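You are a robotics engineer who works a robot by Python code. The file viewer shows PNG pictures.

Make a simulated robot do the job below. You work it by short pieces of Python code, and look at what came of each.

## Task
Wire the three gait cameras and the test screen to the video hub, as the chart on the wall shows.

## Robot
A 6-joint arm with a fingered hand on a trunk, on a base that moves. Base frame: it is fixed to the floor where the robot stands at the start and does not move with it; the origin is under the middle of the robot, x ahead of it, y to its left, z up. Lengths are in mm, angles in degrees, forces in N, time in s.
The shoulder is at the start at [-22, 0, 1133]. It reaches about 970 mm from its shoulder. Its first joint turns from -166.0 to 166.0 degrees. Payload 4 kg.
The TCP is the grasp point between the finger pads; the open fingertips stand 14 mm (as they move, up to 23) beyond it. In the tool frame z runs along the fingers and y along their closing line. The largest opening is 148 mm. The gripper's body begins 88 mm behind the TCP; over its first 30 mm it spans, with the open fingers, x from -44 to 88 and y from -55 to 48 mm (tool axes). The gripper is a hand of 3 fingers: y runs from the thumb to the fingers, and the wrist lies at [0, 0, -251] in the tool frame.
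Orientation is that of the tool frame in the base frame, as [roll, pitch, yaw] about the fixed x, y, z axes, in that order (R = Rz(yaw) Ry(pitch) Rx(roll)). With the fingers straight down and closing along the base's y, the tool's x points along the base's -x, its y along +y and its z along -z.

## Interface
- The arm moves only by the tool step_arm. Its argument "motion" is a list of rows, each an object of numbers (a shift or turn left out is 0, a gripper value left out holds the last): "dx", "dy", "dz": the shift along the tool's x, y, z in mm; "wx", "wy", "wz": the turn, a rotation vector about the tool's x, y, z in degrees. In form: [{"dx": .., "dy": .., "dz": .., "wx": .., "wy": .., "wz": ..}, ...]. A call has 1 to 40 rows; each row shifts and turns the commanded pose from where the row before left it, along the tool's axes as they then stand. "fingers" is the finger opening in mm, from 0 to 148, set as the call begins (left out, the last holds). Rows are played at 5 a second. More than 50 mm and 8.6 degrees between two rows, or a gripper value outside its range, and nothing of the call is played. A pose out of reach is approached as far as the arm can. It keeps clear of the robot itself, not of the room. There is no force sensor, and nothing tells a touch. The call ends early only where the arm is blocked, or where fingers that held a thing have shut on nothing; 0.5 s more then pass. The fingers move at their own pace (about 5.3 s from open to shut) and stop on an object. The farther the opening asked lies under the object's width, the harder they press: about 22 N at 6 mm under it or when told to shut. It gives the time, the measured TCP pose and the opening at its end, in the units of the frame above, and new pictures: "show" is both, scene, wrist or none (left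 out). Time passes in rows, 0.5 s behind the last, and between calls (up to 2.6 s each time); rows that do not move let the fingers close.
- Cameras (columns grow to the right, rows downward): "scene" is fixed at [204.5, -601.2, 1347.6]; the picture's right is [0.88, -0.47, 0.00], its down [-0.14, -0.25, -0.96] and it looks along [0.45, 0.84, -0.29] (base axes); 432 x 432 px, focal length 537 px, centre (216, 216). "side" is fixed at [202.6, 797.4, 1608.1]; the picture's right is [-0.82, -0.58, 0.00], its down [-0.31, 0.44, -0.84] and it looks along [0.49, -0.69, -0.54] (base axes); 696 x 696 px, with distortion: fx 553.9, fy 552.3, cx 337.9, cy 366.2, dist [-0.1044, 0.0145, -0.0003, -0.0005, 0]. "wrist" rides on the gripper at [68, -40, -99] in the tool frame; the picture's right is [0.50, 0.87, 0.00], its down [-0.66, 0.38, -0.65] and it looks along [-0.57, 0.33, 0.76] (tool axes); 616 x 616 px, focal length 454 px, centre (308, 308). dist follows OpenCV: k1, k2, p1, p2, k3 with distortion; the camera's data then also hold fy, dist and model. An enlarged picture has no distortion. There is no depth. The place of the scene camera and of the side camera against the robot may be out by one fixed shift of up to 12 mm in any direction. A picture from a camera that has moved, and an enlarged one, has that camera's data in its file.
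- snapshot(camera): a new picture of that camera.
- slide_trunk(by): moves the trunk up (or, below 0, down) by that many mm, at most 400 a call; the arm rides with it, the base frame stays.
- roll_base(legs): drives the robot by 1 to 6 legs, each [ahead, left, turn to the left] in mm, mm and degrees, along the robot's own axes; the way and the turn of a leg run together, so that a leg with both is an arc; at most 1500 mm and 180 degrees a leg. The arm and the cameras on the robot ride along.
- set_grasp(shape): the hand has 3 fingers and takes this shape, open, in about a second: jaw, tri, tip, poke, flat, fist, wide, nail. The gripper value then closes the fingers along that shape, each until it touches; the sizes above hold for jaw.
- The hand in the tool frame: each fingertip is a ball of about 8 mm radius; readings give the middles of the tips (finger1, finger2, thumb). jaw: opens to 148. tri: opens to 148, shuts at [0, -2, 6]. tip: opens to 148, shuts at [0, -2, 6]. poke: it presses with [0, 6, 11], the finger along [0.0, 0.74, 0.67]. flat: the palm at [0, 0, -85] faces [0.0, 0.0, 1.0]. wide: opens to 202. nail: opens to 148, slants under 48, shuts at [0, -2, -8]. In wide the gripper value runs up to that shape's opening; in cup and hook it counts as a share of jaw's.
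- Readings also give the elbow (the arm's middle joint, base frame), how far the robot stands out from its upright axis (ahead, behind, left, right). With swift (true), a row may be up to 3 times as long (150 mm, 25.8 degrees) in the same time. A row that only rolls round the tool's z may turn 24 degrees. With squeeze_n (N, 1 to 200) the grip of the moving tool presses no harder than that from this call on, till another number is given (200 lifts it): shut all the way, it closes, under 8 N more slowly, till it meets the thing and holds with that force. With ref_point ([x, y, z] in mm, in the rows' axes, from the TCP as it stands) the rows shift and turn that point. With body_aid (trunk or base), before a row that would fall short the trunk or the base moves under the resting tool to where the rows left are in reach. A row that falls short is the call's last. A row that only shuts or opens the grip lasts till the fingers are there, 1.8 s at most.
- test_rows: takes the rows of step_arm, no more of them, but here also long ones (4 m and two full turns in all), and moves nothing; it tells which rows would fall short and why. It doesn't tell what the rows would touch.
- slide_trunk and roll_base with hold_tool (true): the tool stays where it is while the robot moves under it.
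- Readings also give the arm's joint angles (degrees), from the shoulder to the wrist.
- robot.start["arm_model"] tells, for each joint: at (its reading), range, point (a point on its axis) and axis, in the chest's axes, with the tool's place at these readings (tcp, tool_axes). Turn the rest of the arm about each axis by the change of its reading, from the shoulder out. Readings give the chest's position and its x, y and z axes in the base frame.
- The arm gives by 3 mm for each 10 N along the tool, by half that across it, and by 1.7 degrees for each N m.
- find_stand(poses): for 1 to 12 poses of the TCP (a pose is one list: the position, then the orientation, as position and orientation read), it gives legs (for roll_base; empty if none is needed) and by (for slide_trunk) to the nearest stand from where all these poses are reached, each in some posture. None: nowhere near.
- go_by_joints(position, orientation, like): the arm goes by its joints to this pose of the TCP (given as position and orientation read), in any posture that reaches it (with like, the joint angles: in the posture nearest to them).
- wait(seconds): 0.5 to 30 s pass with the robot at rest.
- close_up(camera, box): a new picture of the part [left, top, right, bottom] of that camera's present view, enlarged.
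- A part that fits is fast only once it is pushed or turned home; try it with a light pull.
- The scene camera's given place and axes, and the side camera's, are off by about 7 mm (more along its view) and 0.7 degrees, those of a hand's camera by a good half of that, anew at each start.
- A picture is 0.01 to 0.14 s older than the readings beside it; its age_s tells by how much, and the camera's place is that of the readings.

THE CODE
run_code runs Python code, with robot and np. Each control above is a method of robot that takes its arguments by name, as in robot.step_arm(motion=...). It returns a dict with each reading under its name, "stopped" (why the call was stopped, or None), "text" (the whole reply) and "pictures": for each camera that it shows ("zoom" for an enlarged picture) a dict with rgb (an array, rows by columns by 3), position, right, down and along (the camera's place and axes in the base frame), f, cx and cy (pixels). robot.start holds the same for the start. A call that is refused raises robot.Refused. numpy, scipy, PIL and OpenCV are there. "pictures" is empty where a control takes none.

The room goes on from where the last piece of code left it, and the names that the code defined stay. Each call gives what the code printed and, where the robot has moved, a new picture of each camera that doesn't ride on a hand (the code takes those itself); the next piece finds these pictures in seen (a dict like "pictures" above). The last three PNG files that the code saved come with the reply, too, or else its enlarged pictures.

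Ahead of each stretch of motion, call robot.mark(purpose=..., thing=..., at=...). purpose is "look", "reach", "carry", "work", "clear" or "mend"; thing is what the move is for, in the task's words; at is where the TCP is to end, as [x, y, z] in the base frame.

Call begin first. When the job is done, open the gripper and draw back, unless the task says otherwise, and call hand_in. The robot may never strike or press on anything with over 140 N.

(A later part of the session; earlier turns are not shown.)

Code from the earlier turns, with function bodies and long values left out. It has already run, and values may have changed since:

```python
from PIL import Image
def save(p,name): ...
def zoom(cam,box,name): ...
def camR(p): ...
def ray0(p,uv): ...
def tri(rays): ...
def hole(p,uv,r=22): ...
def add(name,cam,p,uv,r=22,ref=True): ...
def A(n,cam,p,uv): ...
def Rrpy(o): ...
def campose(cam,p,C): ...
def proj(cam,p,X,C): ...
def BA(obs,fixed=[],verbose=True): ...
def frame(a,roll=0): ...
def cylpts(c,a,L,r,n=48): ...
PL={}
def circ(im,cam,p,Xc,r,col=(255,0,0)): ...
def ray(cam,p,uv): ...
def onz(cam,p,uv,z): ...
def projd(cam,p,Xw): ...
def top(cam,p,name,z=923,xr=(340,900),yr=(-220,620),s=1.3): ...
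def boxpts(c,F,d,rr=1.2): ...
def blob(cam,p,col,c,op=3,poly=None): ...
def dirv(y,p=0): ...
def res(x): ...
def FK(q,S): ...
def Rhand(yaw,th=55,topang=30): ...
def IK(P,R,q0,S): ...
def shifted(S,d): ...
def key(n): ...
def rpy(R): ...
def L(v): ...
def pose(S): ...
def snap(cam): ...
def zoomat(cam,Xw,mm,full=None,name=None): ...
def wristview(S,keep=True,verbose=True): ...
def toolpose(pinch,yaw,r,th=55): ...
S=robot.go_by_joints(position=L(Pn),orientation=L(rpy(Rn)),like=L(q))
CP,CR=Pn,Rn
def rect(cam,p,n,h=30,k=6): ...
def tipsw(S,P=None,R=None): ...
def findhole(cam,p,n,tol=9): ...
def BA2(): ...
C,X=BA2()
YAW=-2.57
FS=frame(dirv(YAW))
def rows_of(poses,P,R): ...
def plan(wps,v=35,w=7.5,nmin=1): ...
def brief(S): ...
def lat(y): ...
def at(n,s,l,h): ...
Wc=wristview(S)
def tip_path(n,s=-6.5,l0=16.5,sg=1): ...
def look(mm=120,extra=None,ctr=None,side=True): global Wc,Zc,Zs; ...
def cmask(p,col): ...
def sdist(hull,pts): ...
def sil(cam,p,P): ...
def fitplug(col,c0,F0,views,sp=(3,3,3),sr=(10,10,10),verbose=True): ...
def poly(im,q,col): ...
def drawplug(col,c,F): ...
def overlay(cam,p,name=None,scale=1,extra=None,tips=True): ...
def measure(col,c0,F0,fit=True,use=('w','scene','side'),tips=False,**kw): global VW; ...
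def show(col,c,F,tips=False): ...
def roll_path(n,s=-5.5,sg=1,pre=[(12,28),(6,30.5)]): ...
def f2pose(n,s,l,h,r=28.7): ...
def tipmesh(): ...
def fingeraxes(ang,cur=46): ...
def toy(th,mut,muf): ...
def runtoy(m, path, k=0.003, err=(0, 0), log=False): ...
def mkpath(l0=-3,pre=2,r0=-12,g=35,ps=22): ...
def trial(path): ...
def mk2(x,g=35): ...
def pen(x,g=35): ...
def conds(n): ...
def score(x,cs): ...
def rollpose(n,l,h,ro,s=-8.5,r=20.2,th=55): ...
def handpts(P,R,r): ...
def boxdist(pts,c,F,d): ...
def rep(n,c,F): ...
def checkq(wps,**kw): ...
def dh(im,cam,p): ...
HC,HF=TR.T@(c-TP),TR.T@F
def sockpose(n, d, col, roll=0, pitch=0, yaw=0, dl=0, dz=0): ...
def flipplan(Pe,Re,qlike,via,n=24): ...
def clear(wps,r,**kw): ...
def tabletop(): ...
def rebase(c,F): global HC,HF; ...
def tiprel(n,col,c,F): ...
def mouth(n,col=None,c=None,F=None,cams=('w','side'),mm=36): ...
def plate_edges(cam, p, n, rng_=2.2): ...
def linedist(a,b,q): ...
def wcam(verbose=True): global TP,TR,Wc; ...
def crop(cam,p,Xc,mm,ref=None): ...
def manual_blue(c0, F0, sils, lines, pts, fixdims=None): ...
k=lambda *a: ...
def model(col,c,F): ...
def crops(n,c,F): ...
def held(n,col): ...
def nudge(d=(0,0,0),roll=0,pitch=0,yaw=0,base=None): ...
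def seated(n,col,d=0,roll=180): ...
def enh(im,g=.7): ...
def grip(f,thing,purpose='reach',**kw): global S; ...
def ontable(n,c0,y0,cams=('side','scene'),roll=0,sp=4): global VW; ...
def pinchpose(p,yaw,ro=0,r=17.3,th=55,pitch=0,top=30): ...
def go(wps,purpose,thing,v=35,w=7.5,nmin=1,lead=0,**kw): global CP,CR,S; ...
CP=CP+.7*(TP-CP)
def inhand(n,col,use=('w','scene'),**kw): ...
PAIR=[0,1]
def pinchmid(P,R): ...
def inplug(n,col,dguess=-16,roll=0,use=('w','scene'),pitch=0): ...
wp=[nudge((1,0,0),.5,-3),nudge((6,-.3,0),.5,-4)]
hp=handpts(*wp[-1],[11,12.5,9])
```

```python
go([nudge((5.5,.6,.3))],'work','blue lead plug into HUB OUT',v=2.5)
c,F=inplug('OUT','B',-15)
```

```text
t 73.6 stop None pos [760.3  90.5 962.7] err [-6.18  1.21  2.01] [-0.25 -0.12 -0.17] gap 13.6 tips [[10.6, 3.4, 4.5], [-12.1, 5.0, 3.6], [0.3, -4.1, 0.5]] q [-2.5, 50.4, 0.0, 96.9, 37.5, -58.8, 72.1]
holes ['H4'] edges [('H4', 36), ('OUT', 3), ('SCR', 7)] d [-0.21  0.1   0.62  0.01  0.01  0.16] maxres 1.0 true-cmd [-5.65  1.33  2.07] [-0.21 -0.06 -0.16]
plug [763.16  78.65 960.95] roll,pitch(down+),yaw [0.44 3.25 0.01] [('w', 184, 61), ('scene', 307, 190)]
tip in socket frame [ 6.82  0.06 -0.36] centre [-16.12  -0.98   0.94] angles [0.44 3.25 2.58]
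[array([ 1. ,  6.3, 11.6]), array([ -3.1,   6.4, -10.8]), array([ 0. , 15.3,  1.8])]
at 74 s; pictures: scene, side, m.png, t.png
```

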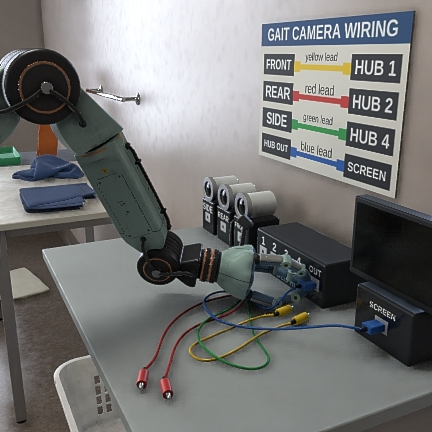

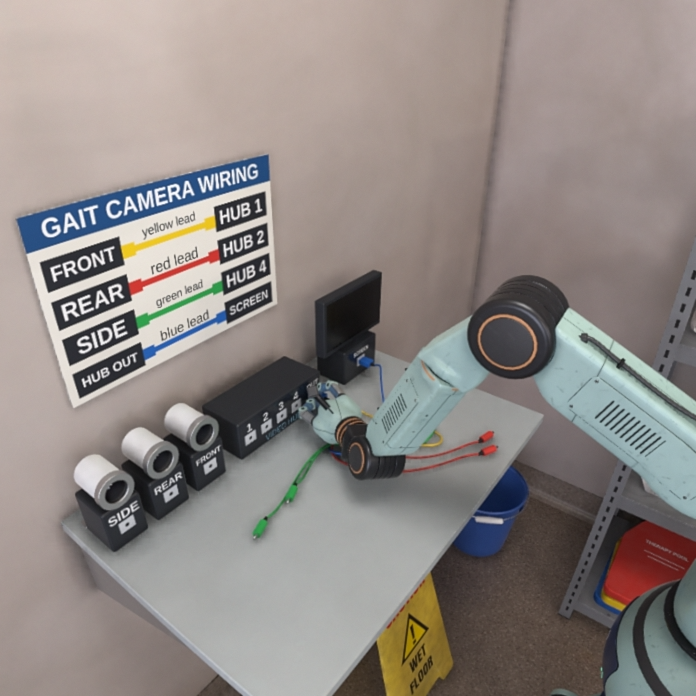

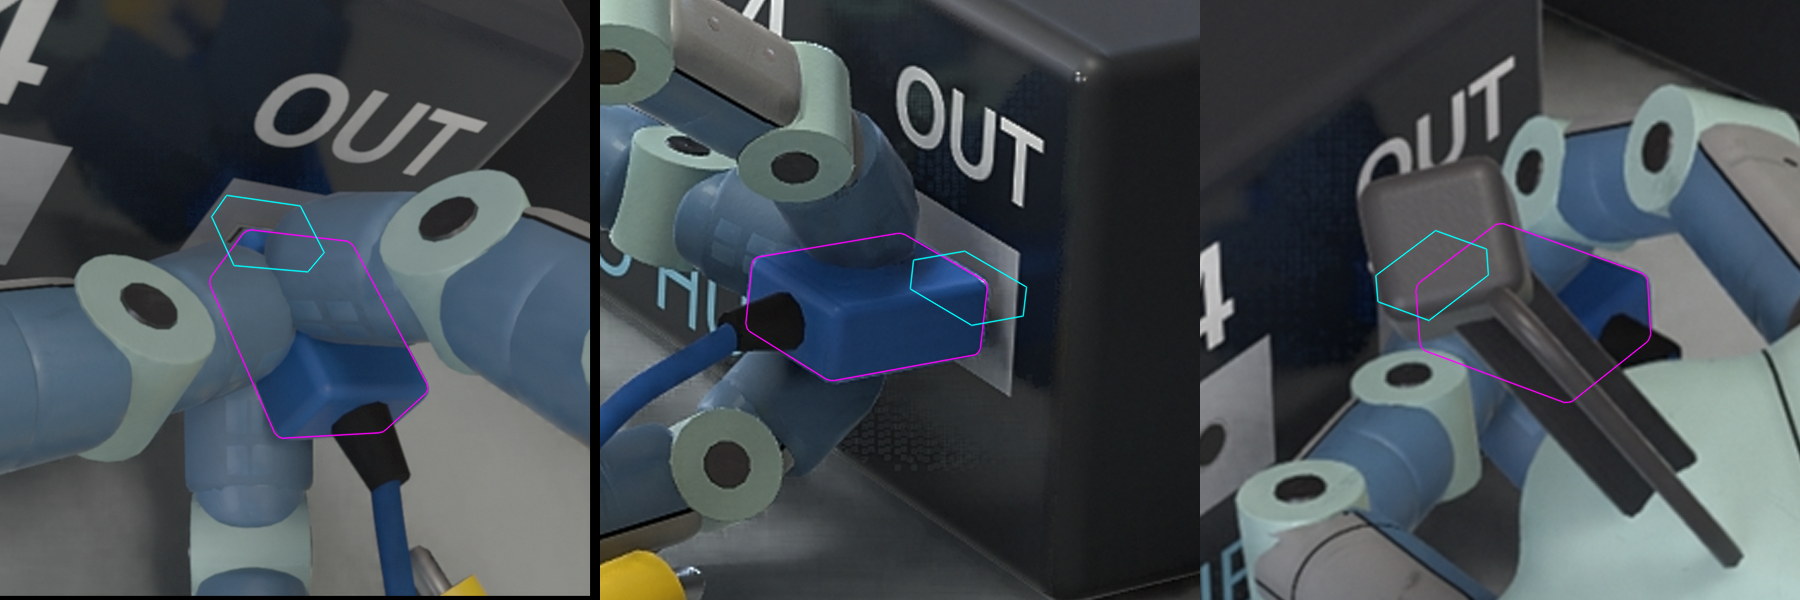

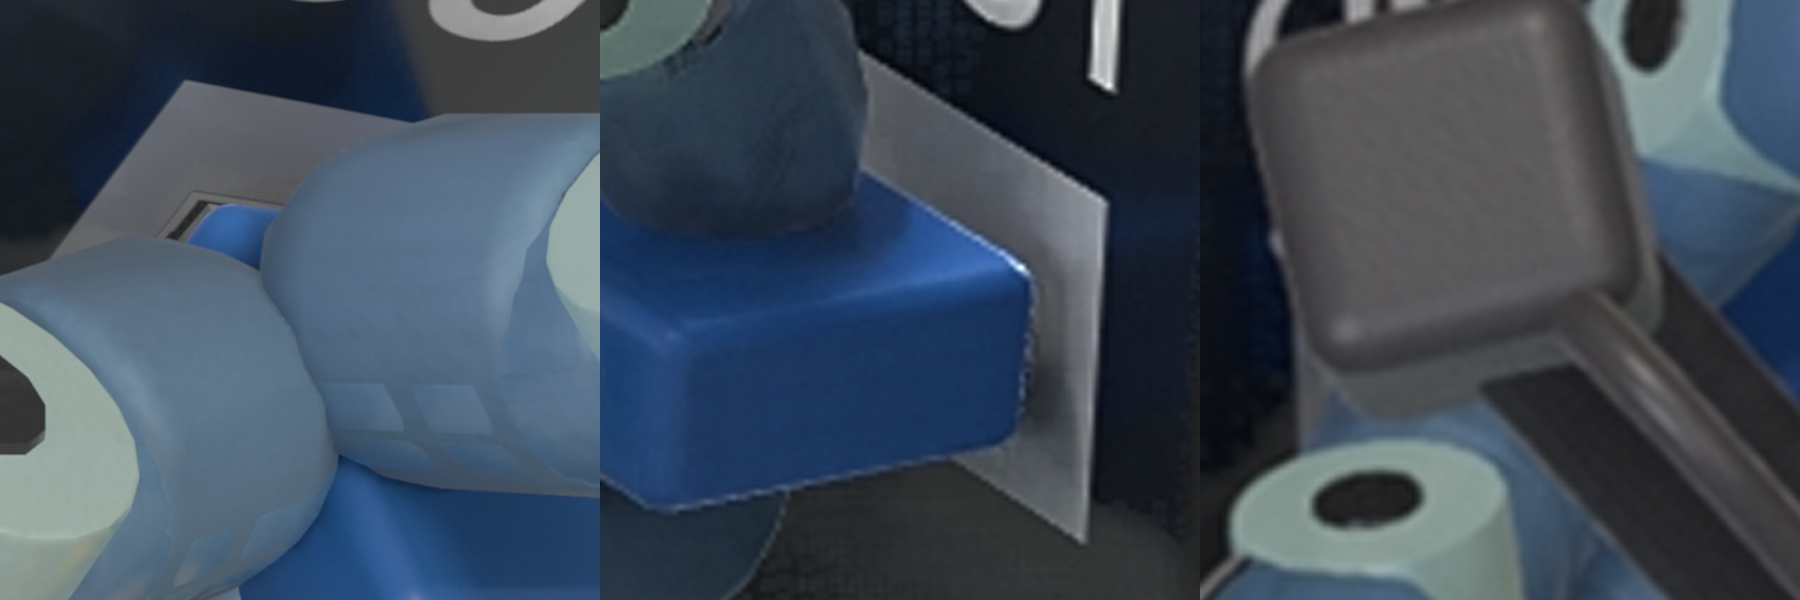

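```python
cB,FB=c,F
w0=[nudge((-9,3,4.5)),nudge((-17,24,8),4,2)]
go(w0,'mend','blue lead plug in HUB OUT',v=7,fingers=27)
pm=X['OUT']+FS@[-25,-.5,.3]
wp=[nudge((-2,0,28),14,3,6),pinchpose(pm+[-6,12,36],-8,0,18.5,63,0,18),pinchpose(pm+[-5,0,22],YAW,0,18.5,64)]
checkq(wp,v=12);clear(wp,[24]*3,v=12)
out,rows=plan(wp,12);dm=min(boxdist(handpts(P,R,23),c-8*F[:,0],F,(44,20,11.5)) for P,R in out);print('to plug',dm)
if dm>10:
    go(wp,'mend','blue lead plug in HUB OUT',v=12,fingers=33)
    c,F=inplug('OUT','B',-16,use=('w','scene','side'))
```

```text
t 75.2 stop None pos [751.8 111.  967.7] err [ 1.17 -2.92 -1.42] [-0.02  0.01 -0.02] gap 26.8 tips [[19.5, 10.1, 6.2], [-19.4, 10.6, 6.1], [0.3, -21.7, 5.8]] q [-4.5, 46.9, 0.0, 99.9, 40.3, -55.4, 73.3]
n 14 q end [ 11.  37. 104. -15. -33.  71.] min [ -5.  35. 101. -15. -54.  71.] max [ 11.  46. 105.  40. -29.  87.] min|J6| 29.0
min finger height, finger-panel, cam height, cam-panel, wrist height [ 18.27  14.82 144.34  83.22 115.25]
to plug 15.278731148855089
t 78.5 stop None pos [747.5  78.2 993.8] err [-0.48 -1.38  0.55] [ 0.19 -0.23  0.11] gap 33.7 tips [[20.3, 11.9, 6.2], [-21.6, 12.1, 6.3], [-0.1, -24.3, 5.8]] q [11.4, 37.2, 0.0, 103.7, -16.0, -33.0, 71.1]
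holes ['H4'] edges [('H4', 36), ('OUT', 7), ('SCR', 11)] d [ 1.4   0.76  0.78 -0.06  0.1  -0.03] maxres 2.3 true-cmd [-0.13 -1.03  0.42] [ 0.12 -0.32  0.  ]
plug [763.36  79.71 960.69] roll,pitch(down+),yaw [-0.37  2.43 -2.83] [('w', 220, 116), ('scene', 140, 84), ('side', 280, 162)]
tip in socket frame [ 7.01 -0.01 -0.29] centre [-15.97   0.09   0.69] angles [-0.37  2.43 -0.26]
[array([-1.8, -2.4, 51.5]), array([-15.9, -23.3,  18. ]), array([-16.4,  19. ,  18.9])]
at 78 s; pictures: scene, side, m.png, t.png
```

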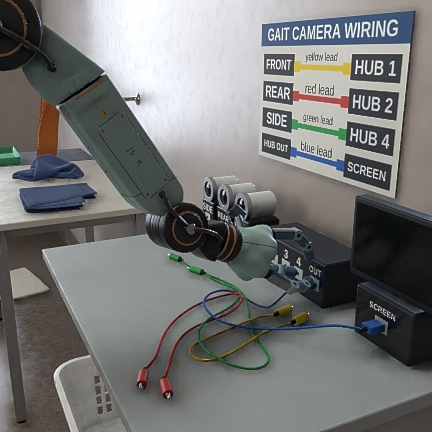

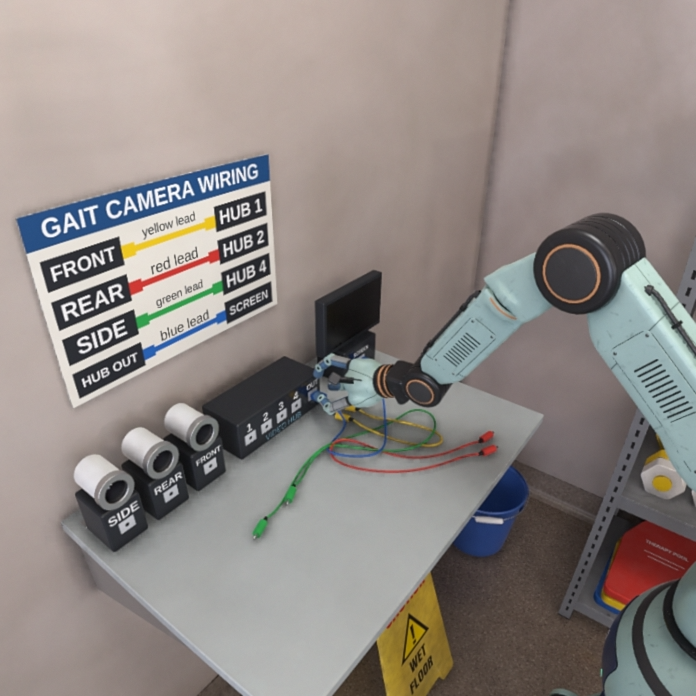

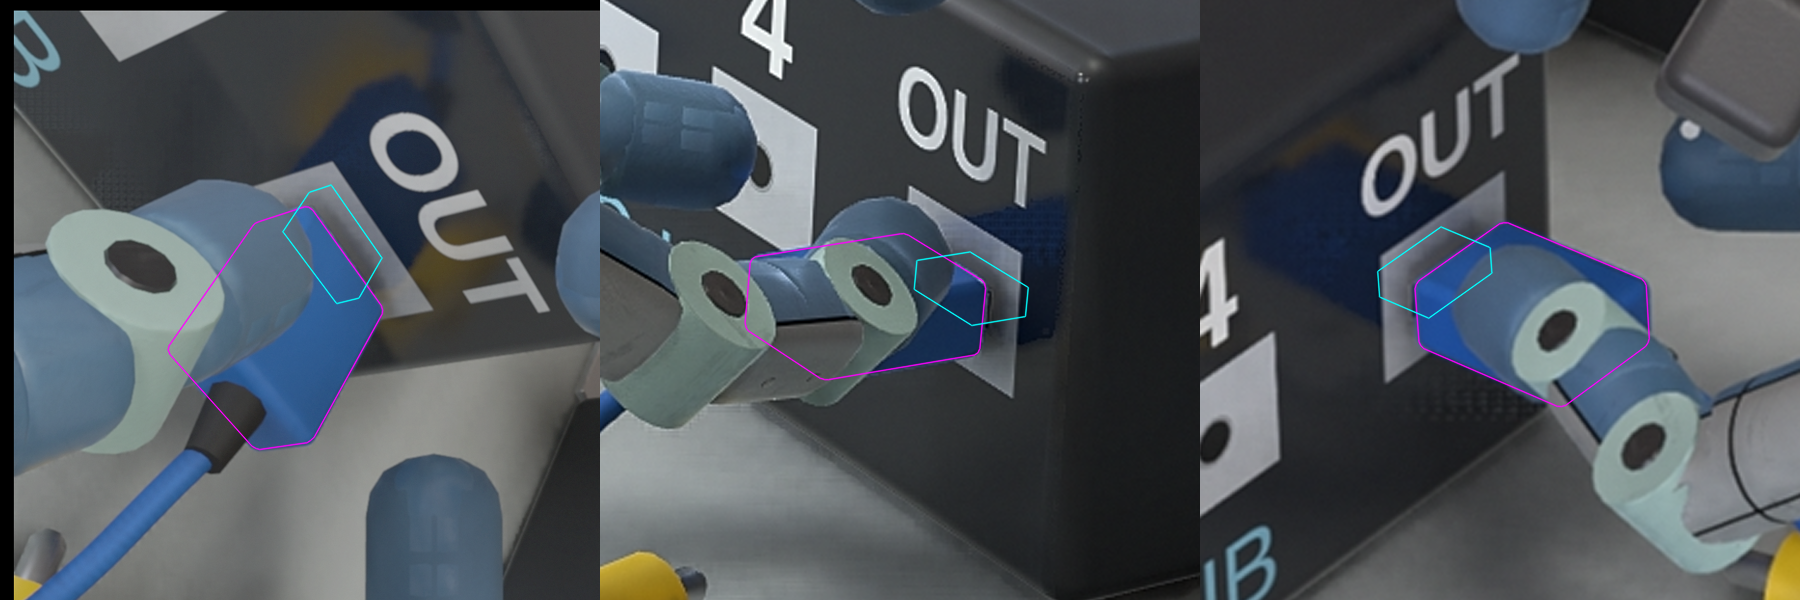

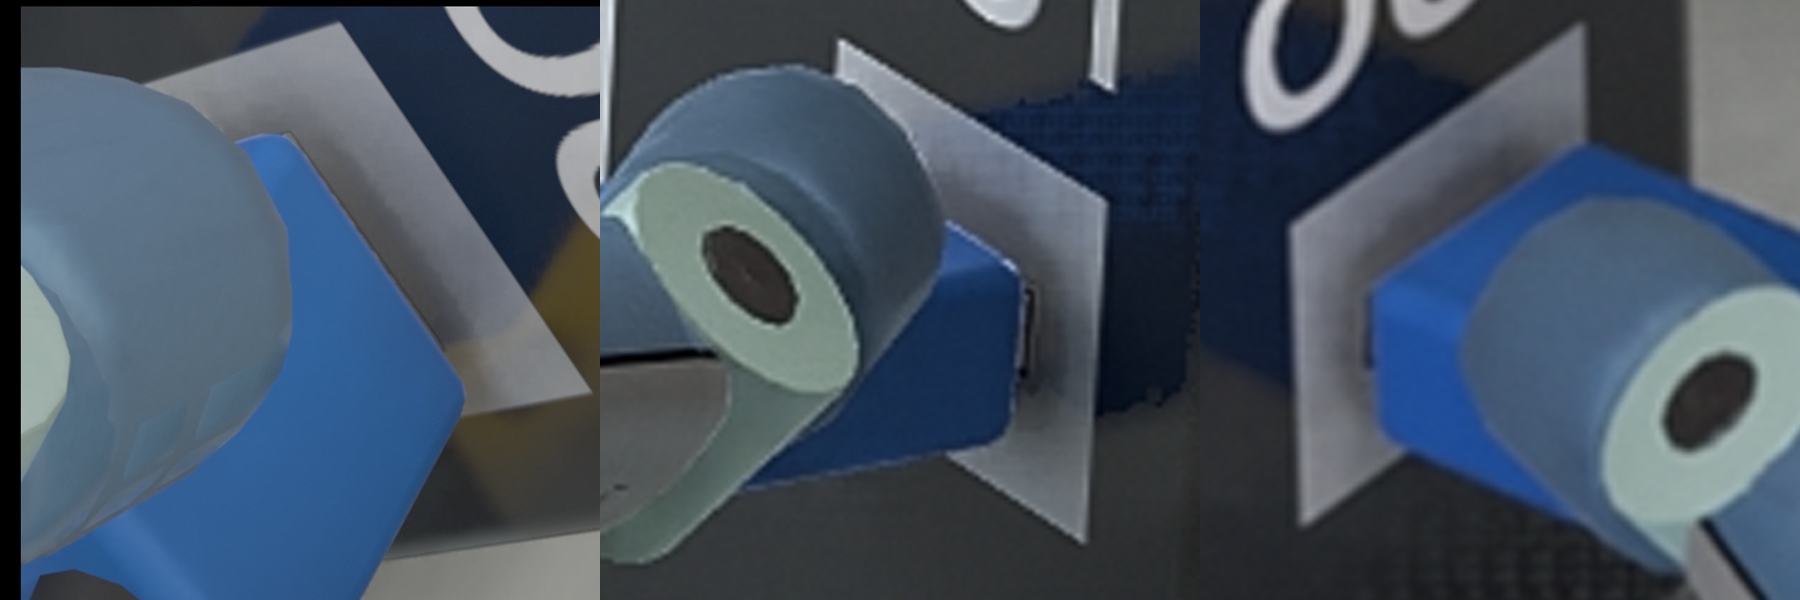

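```python
PAIR=[1,2];CP=CP+.8*(TP-CP)
go([pinchpose(c-10*F[:,0]+[0,0,-.8],YAW,0,18.5,66)],'reach','blue lead plug in HUB OUT',v=7,fingers=30)
grip(8,'blue lead plug in HUB OUT',squeeze_n=22)
go([nudge((9.5,0,-1.8))],'work','blue lead plug into HUB OUT',v=3)
c,F=inplug('OUT','B',-14,use=('w','scene','side'))
```

```text
t 79.5 stop None pos [749.9  79.3 971.1] err [-1.77 -0.98 -0.1 ] [0.01 0.16 0.11] gap 30.1 tips [[19.4, 10.7, 6.1], [-19.8, 10.8, 5.6], [0.5, -22.8, 6.4]] q [11.2, 40.5, 0.0, 103.2, -14.0, -37.4, 69.0]
t 81.8 stop None pos [750.1  79.5 970.8] err [-1.57 -0.78 -0.4 ] [0.28 0.18 0.24] gap 19.2 tips [[2.1, 0.7, -0.5], [-13.8, 10.6, 5.4], [0.1, -16.8, 4.6]] q [11.2, 40.5, 0.0, 103.2, -14.1, -37.4, 69.1]
t 82.8 stop None pos [753.1  78.7 970.9] err [-8.06 -1.15  1.5 ] [0.   0.48 0.12] gap 20.2 tips [[2.1, 0.7, -0.5], [-14.8, 9.2, 4.7], [-0.1, -17.7, 5.2]] q [11.2, 41.2, 0.0, 101.9, -14.3, -36.5, 69.3]
holes ['H4'] edges [('H4', 33), ('OUT', 6), ('SCR', 3)] d [-0.32  0.8   0.05 -0.21  0.02 -0.07] maxres 2.0 true-cmd [-6.85 -1.18  1.02] [0.06 0.4  0.03]
plug [765.27  78.88 959.99] roll,pitch(down+),yaw [-0.61  0.17 -0.47] [('w', 234, 88), ('scene', 320, 111), ('side', 259, 97)]
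tip in socket frame [ 8.96  0.19 -0.08] centre [-14.03  -0.65  -0.02] angles [-0.61  0.17  2.1 ]
[array([-10.5,  -0. ,  12.6]), array([-10.6, -15.7,   0.8]), array([-9.4, 14.9,  0.3])]
at 83 s; pictures: scene, side, m.png, t.png
```

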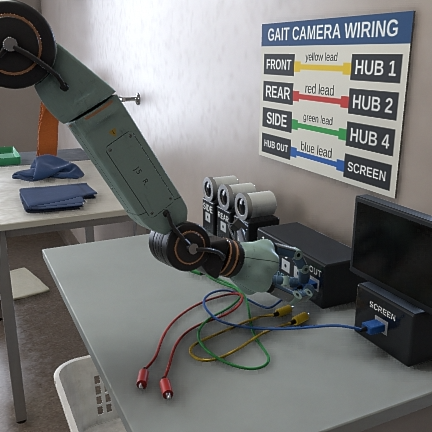

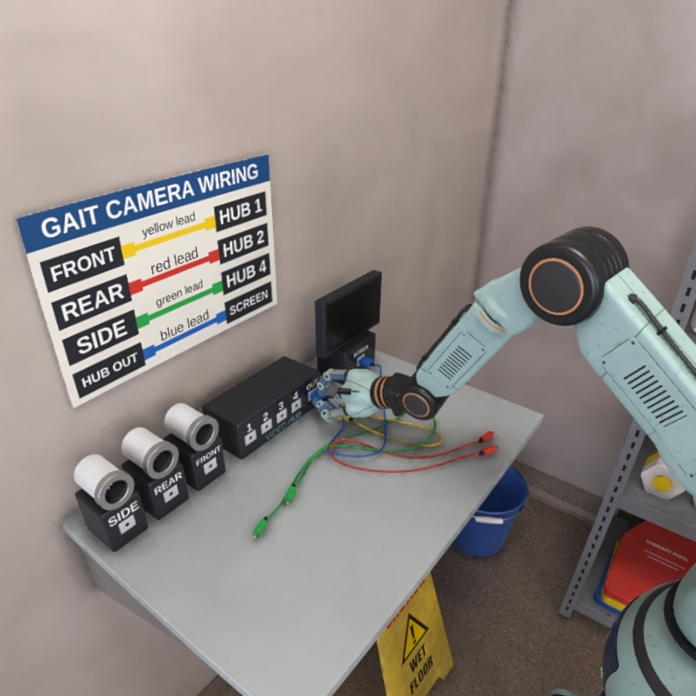

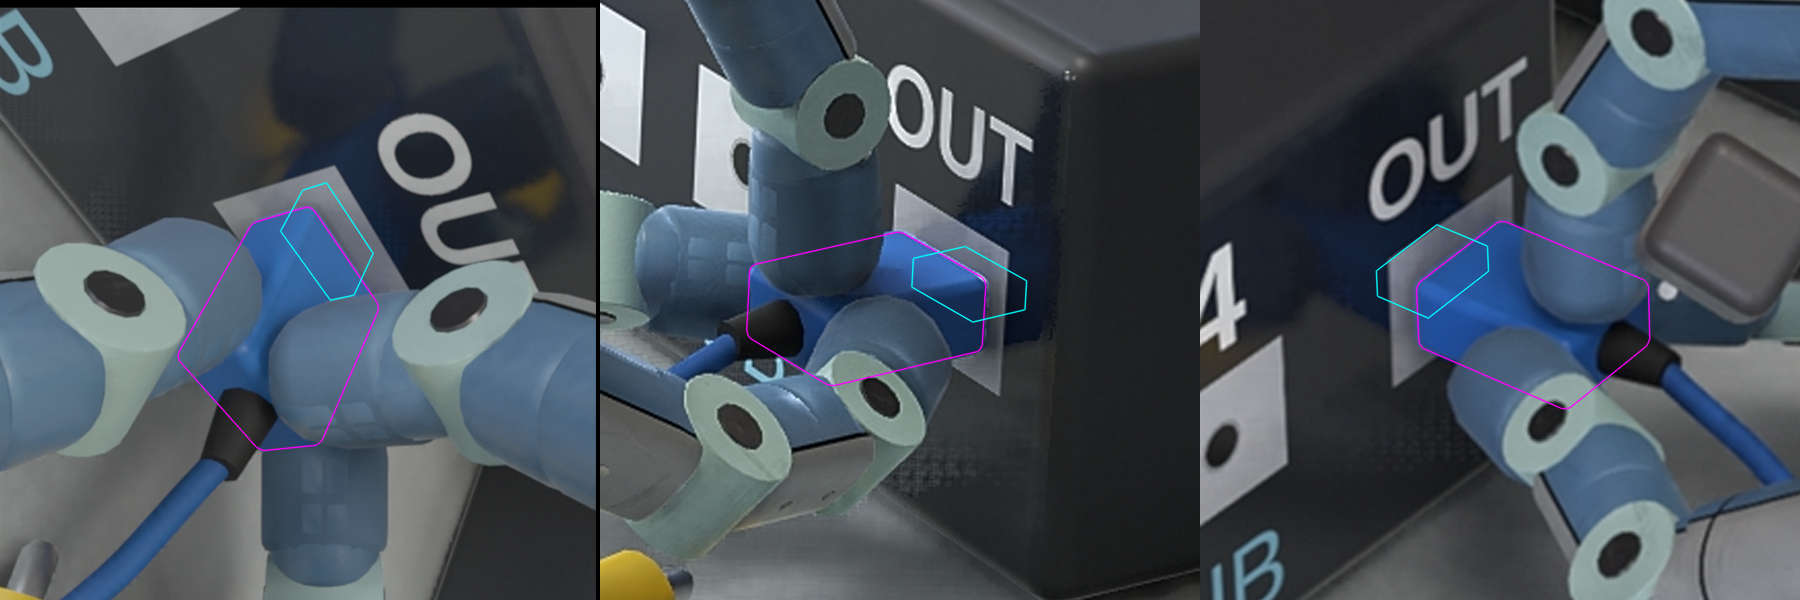

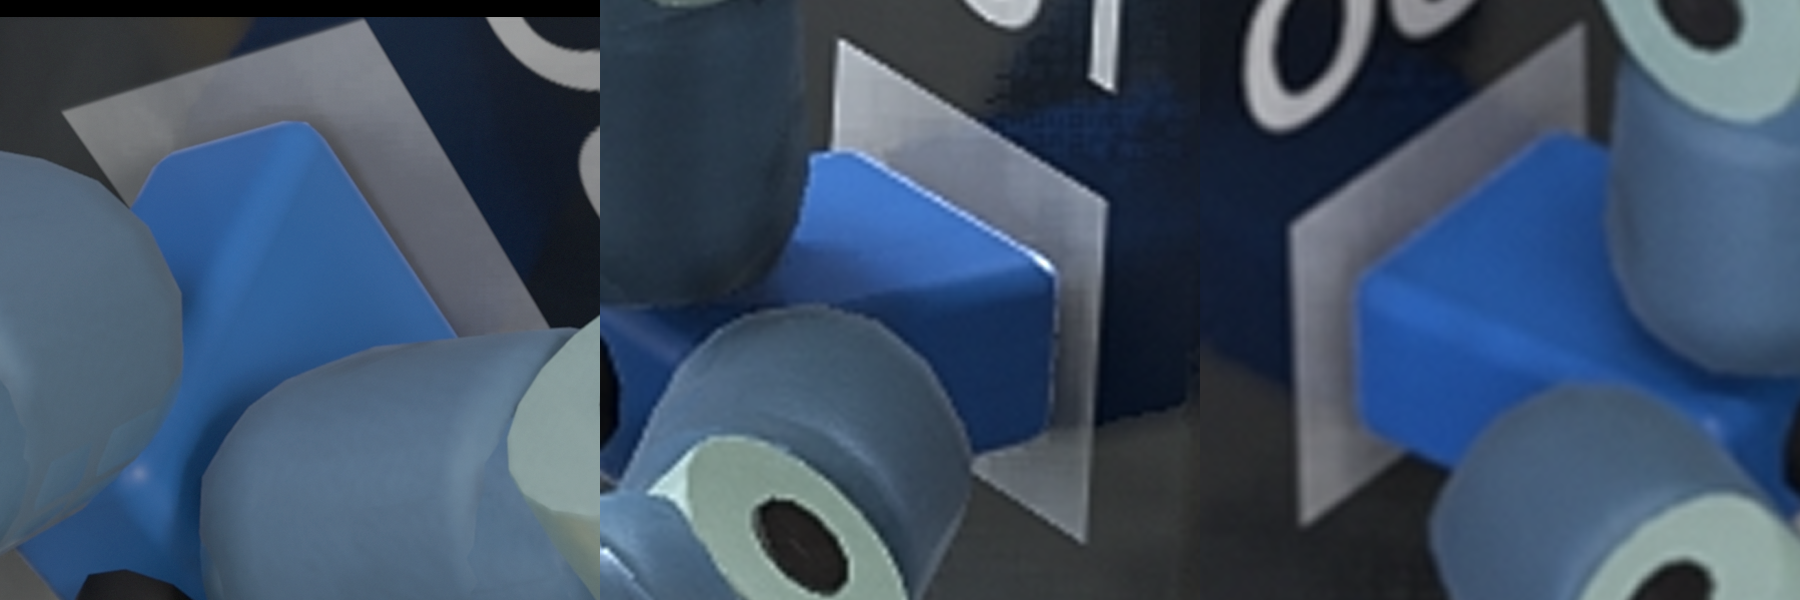

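```python
go([nudge((2,.7,0))],'work','blue lead plug into HUB OUT',v=2)
c,F=inplug('OUT','B',-13.8,use=('w','scene','side'))
go([nudge((-8.8,0,1.6))],'work','blue lead plug in HUB OUT: light pull',v=3)
c,F=inplug('OUT','B',-13.8,use=('w','scene','side'))
tabletop()
save(zoomat('scene',np.array([650,90,925.]),260),'z1.png');Image.open('z1.png').resize((1080,1080),Image.BICUBIC).save('z1.png')
```

```text
t 83.3 stop None pos [755.   78.5 971.8] err [-8.19 -1.96  2.4 ] [0.04 0.53 0.1 ] gap 20.1 tips [[1.3, 0.6, -0.7], [-14.8, 9.2, 4.7], [-0.1, -17.7, 5.2]] q [11.0, 41.3, 0.0, 101.7, -14.0, -36.2, 69.2]
holes ['H4'] edges [('H4', 34), ('OUT', 5), ('SCR', 3)] d [ 0.72 -0.07 -0.3  -0.12  0.07 -0.02] maxres 2.1 true-cmd [-8.33 -1.38  1.12] [ 0.06  0.39 -0.05]
plug [765.46  79.17 959.99] roll,pitch(down+),yaw [-0.37  0.05 -1.44] [('w', 238, 87), ('scene', 324, 109), ('side', 264, 96)]
tip in socket frame [ 9.14  0.1  -0.04] centre [-13.85  -0.35  -0.02] angles [-0.37  0.05  1.13]
[array([-10.7,  -0.3,  12.1]), array([-10. , -15.7,   1. ]), array([-9.2, 14.9,  0.4])]
t 84.2 stop None pos [753.5  79.2 971.5] err [-0.9  -1.66  0.5 ] [0.16 0.2  0.06] gap 20.0 tips [[1.8, 1.0, -1.3], [-14.8, 9.2, 4.7], [-0.1, -17.7, 5.2]] q [11.1, 41.0, 0.0, 102.4, -14.0, -36.9, 69.1]
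holes ['H4'] edges [('H4', 34), ('OUT', 5), ('SCR', 3)] d [-0.59 -0.75  0.34 -0.   -0.    0.03] maxres 1.3 true-cmd [-0.52 -1.63 -0.29] [0.15 0.18 0.03]
plug [765.62  79.23 960.01] roll,pitch(down+),yaw [-0.31  0.48 -1.97] [('w', 235, 90), ('scene', 317, 111), ('side', 255, 97)]
tip in socket frame [ 9.31 -0.05 -0.18] centre [-13.69  -0.29   0.01] angles [-0.31  0.48  0.6 ]
[array([-12.2,  -0.4,  13. ]), array([-11. , -15.8,   1.1]), array([-10.5,  14.9,   0.4])]
at 84 s; pictures: scene, side, m.png, t.png, z1.png
```

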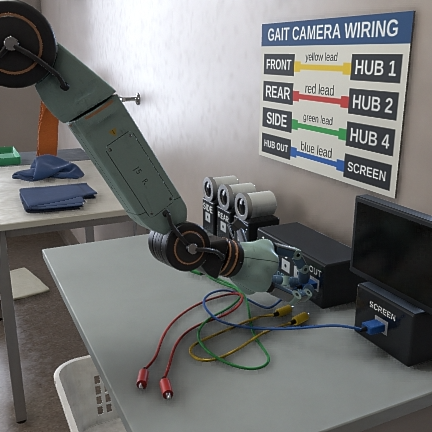

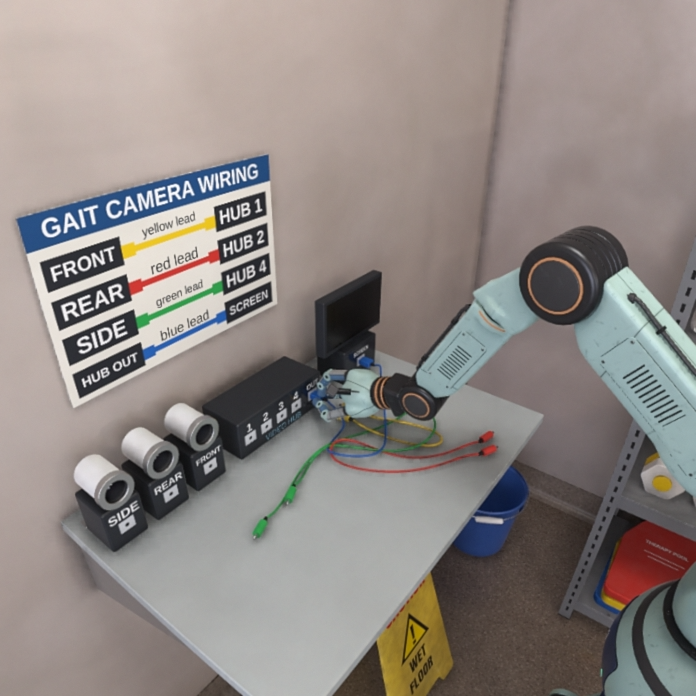

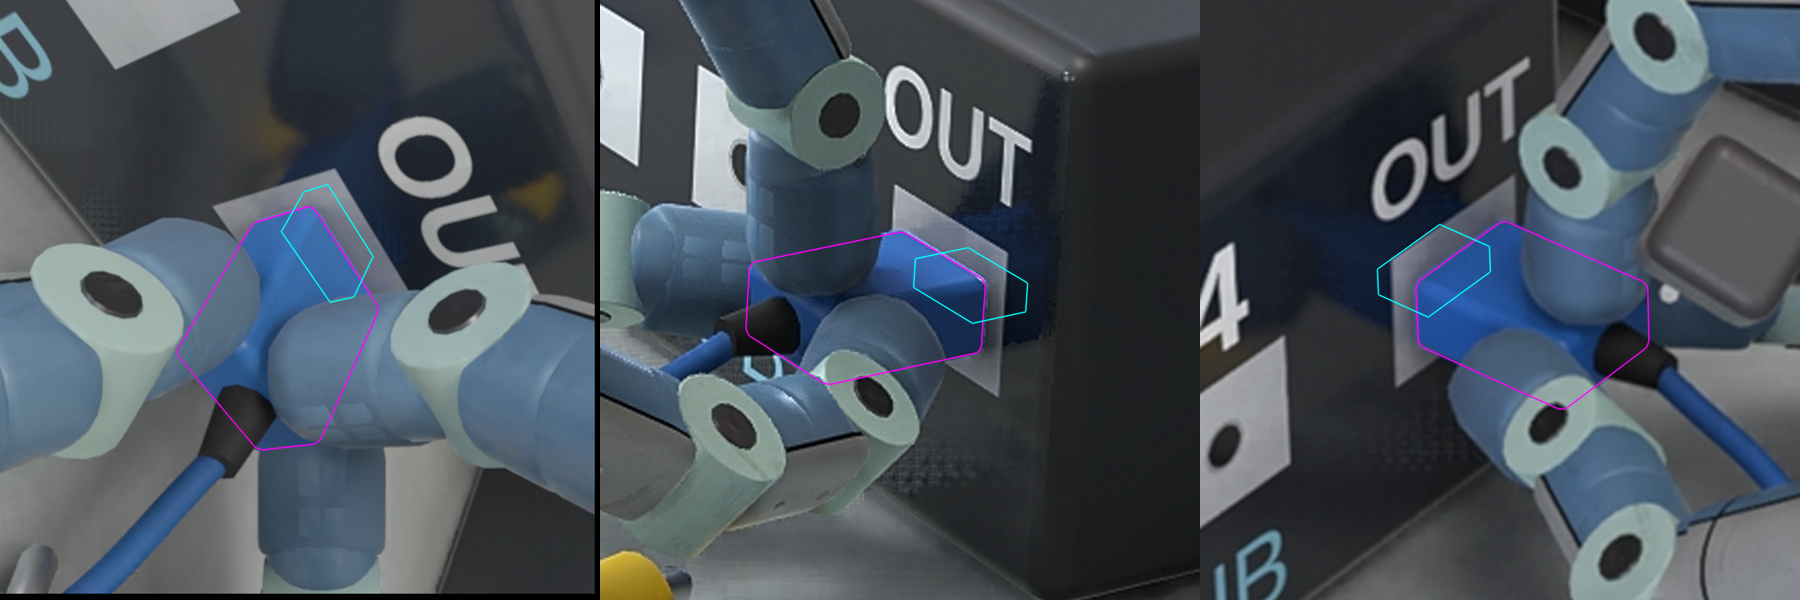

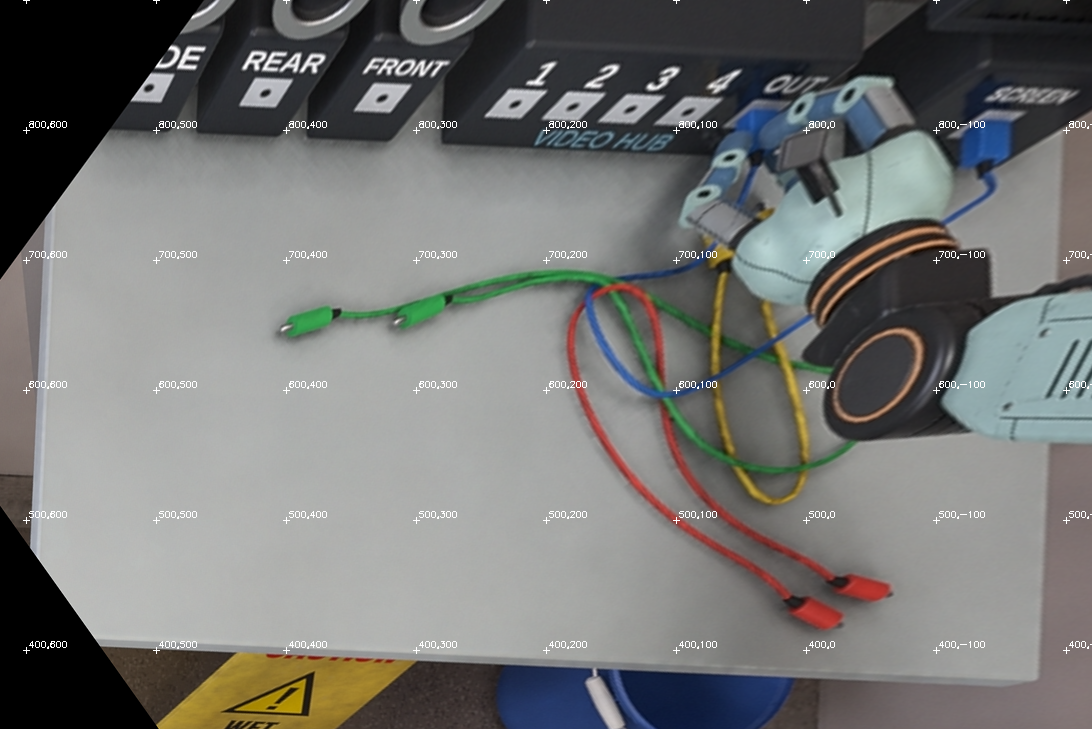

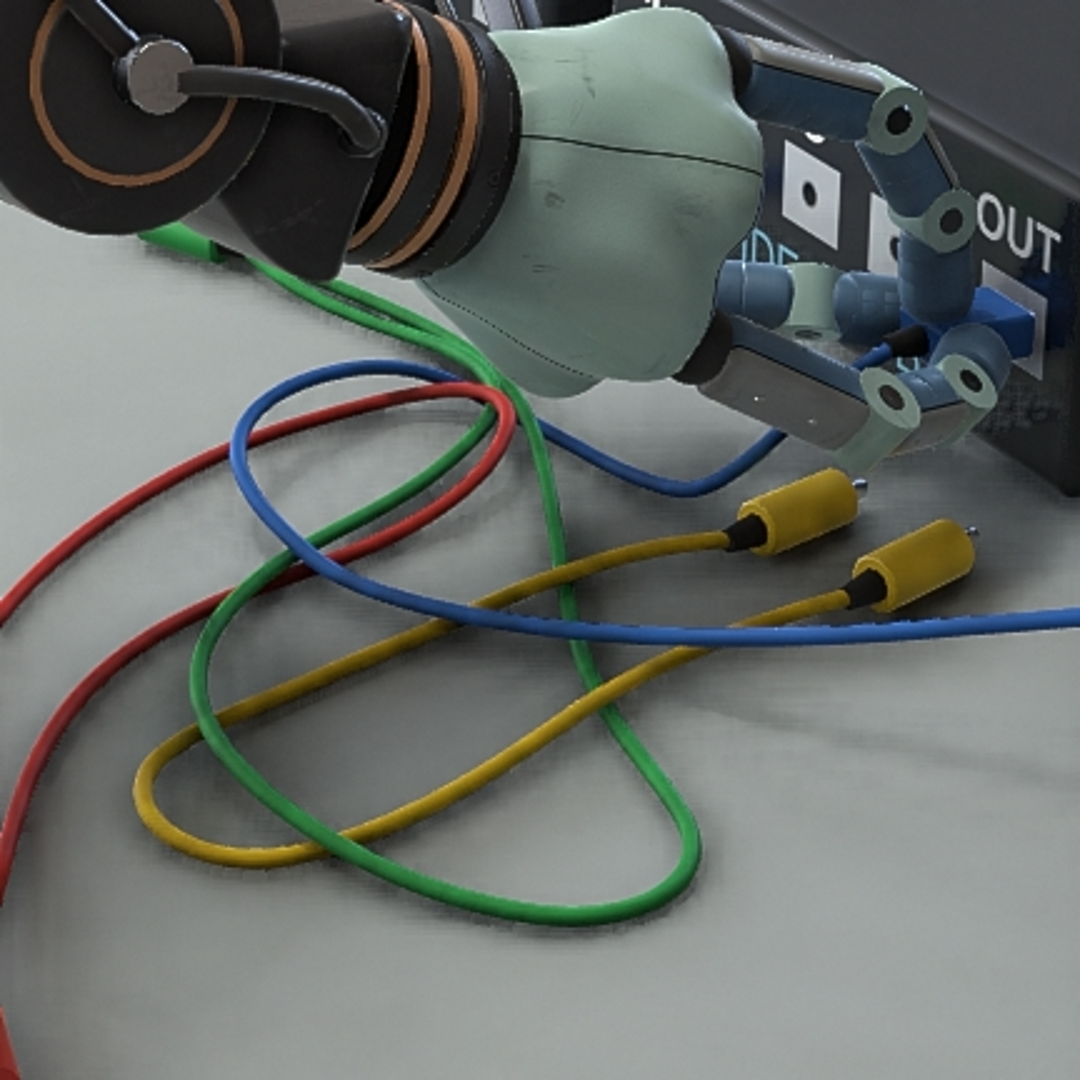

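```python
c1,F1=ontable('Y1',*PL['Y1'],('scene','w'));c2,F2=ontable('Y2',*PL['Y2'],('scene','w'))
def dhand(P,R,r):
    hp=handpts(P,R,r)
    def f(im,cam,p):
        for k in(1,2):
            for j in(8,16,23): circ(im,cam,p,hp[24*k+j],9,(255,0,0))
    return f
f=dhand(*pinchpose(at('Y1',-7,0,10),PL['Y1'][1],0,15,48),19)
overlay('w',Wc,'w.png',1.5,f,False)
overlay('scene',zoomat('scene',c1,110),'z1.png',2,f,False)
overlay('side',zoomat('side',c1,110),'z2.png',1,f,False);
```

```text
plug [709.92  70.61 926.82] roll,pitch(down+),yaw [ 0.    0.04 10.45] [('scene', 278, 205), ('w', 251, 170)]
plug [718.3   35.38 926.63] roll,pitch(down+),yaw [ 0.    0.1  13.67] [('scene', 282, 216), ('w', 204, 203)]
at 84 s; pictures: w.png, z1.png, z2.png
```

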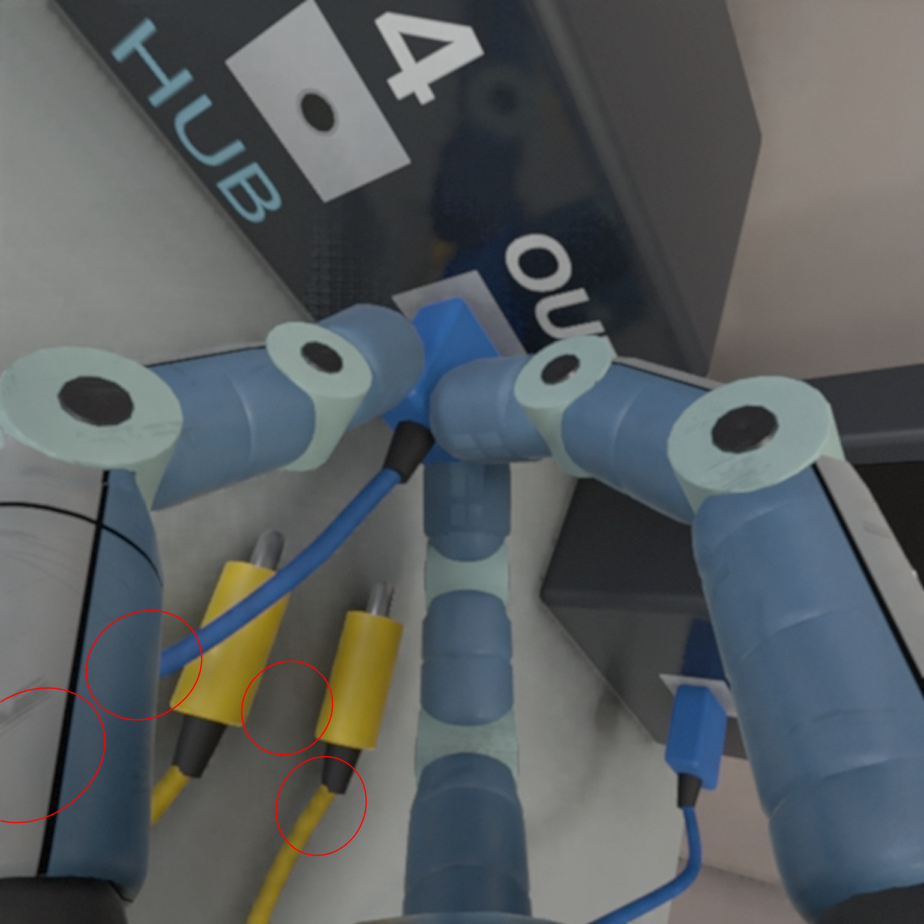

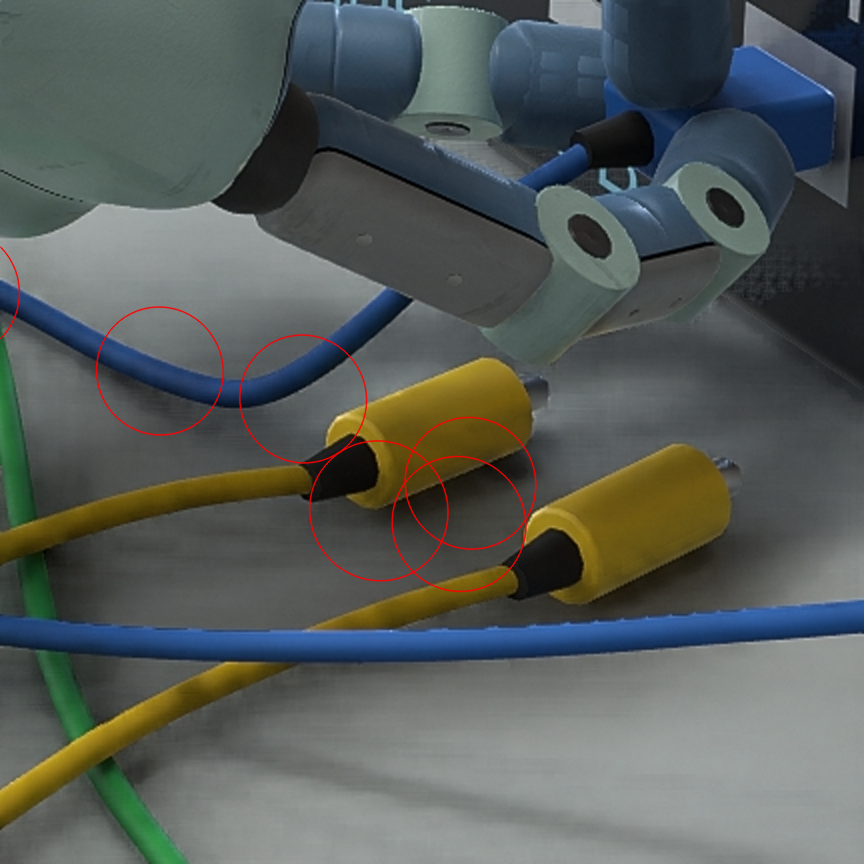

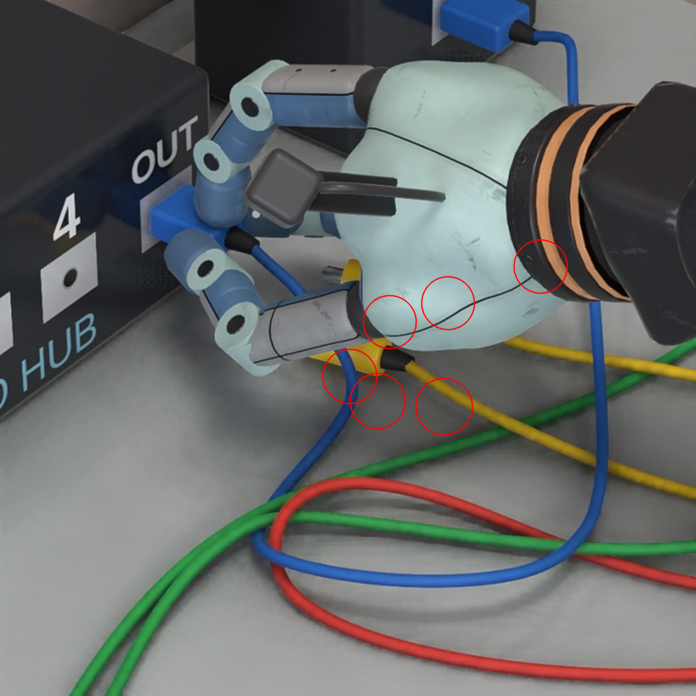

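```python
import inspect
print(CP, rpy(CR), PL)
print(S['text'])
```

```text
[754.4   80.86 971.  ] [131.6837020350322, -52.29344580626696, 52.26574359157964] {'Y1': (array([709.92,  70.61, 926.82]), 10.446075093574414), 'Y2': (array([718.3 ,  35.38, 926.63]), 13.666953763206616), 'R1': (array([464.22, -21.57, 926.86]), -118.2), 'R2': (array([428.91,  -3.09, 926.89]), -118.2), 'G1': (array([645.88, 403.37, 927.02]), 85.6), 'G2': (array([605.12, 406.44, 926.91]), 85.6), 'B1': (array([722.61, 251.49, 930.03]), -30.837408195397472), 'B2': (array([750.43, 307.28, 930.25]), -3.722854381097361)}
clock: 84.2
position: [753.5, 79.2, 971.5]
orientation: [132.1, -52.3, 52.0]
finger_gap: 20.0
shape: jaw
fingertips: [[1.8, 1.0, -1.3], [-14.8, 9.2, 4.7], [-0.1, -17.7, 5.2]]
joint angles: [11.1, 41.0, 0.0, 102.4, -14.0, -36.9, 69.1]
elbow: [327.4, 134.4, 1355.4]
joints allow a turn about the tool's z of: [100.0, -240.0]
trunk travel left (down, up): [-282.0, 35.0]
robot x, y, heading: [51.1, 186.1, -0.1]
stands out: [718.0, 273.0, 338.0, 260.0]
chest position: [-1.3, 187.6, 1136.4]
chest axes: [[0.9923, 0.0001, -0.1241], [-0.0001, 1.0, -0.0002], [0.1241, 0.0002, 0.9923]]
at 84 s; pictures: none, as the robot has not moved
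```

```python
tabletop()
save(snap('side'),'a.png');save(snap('scene'),'b.png')
```

```text
at 84 s; pictures: t.png, a.png, b.png
```

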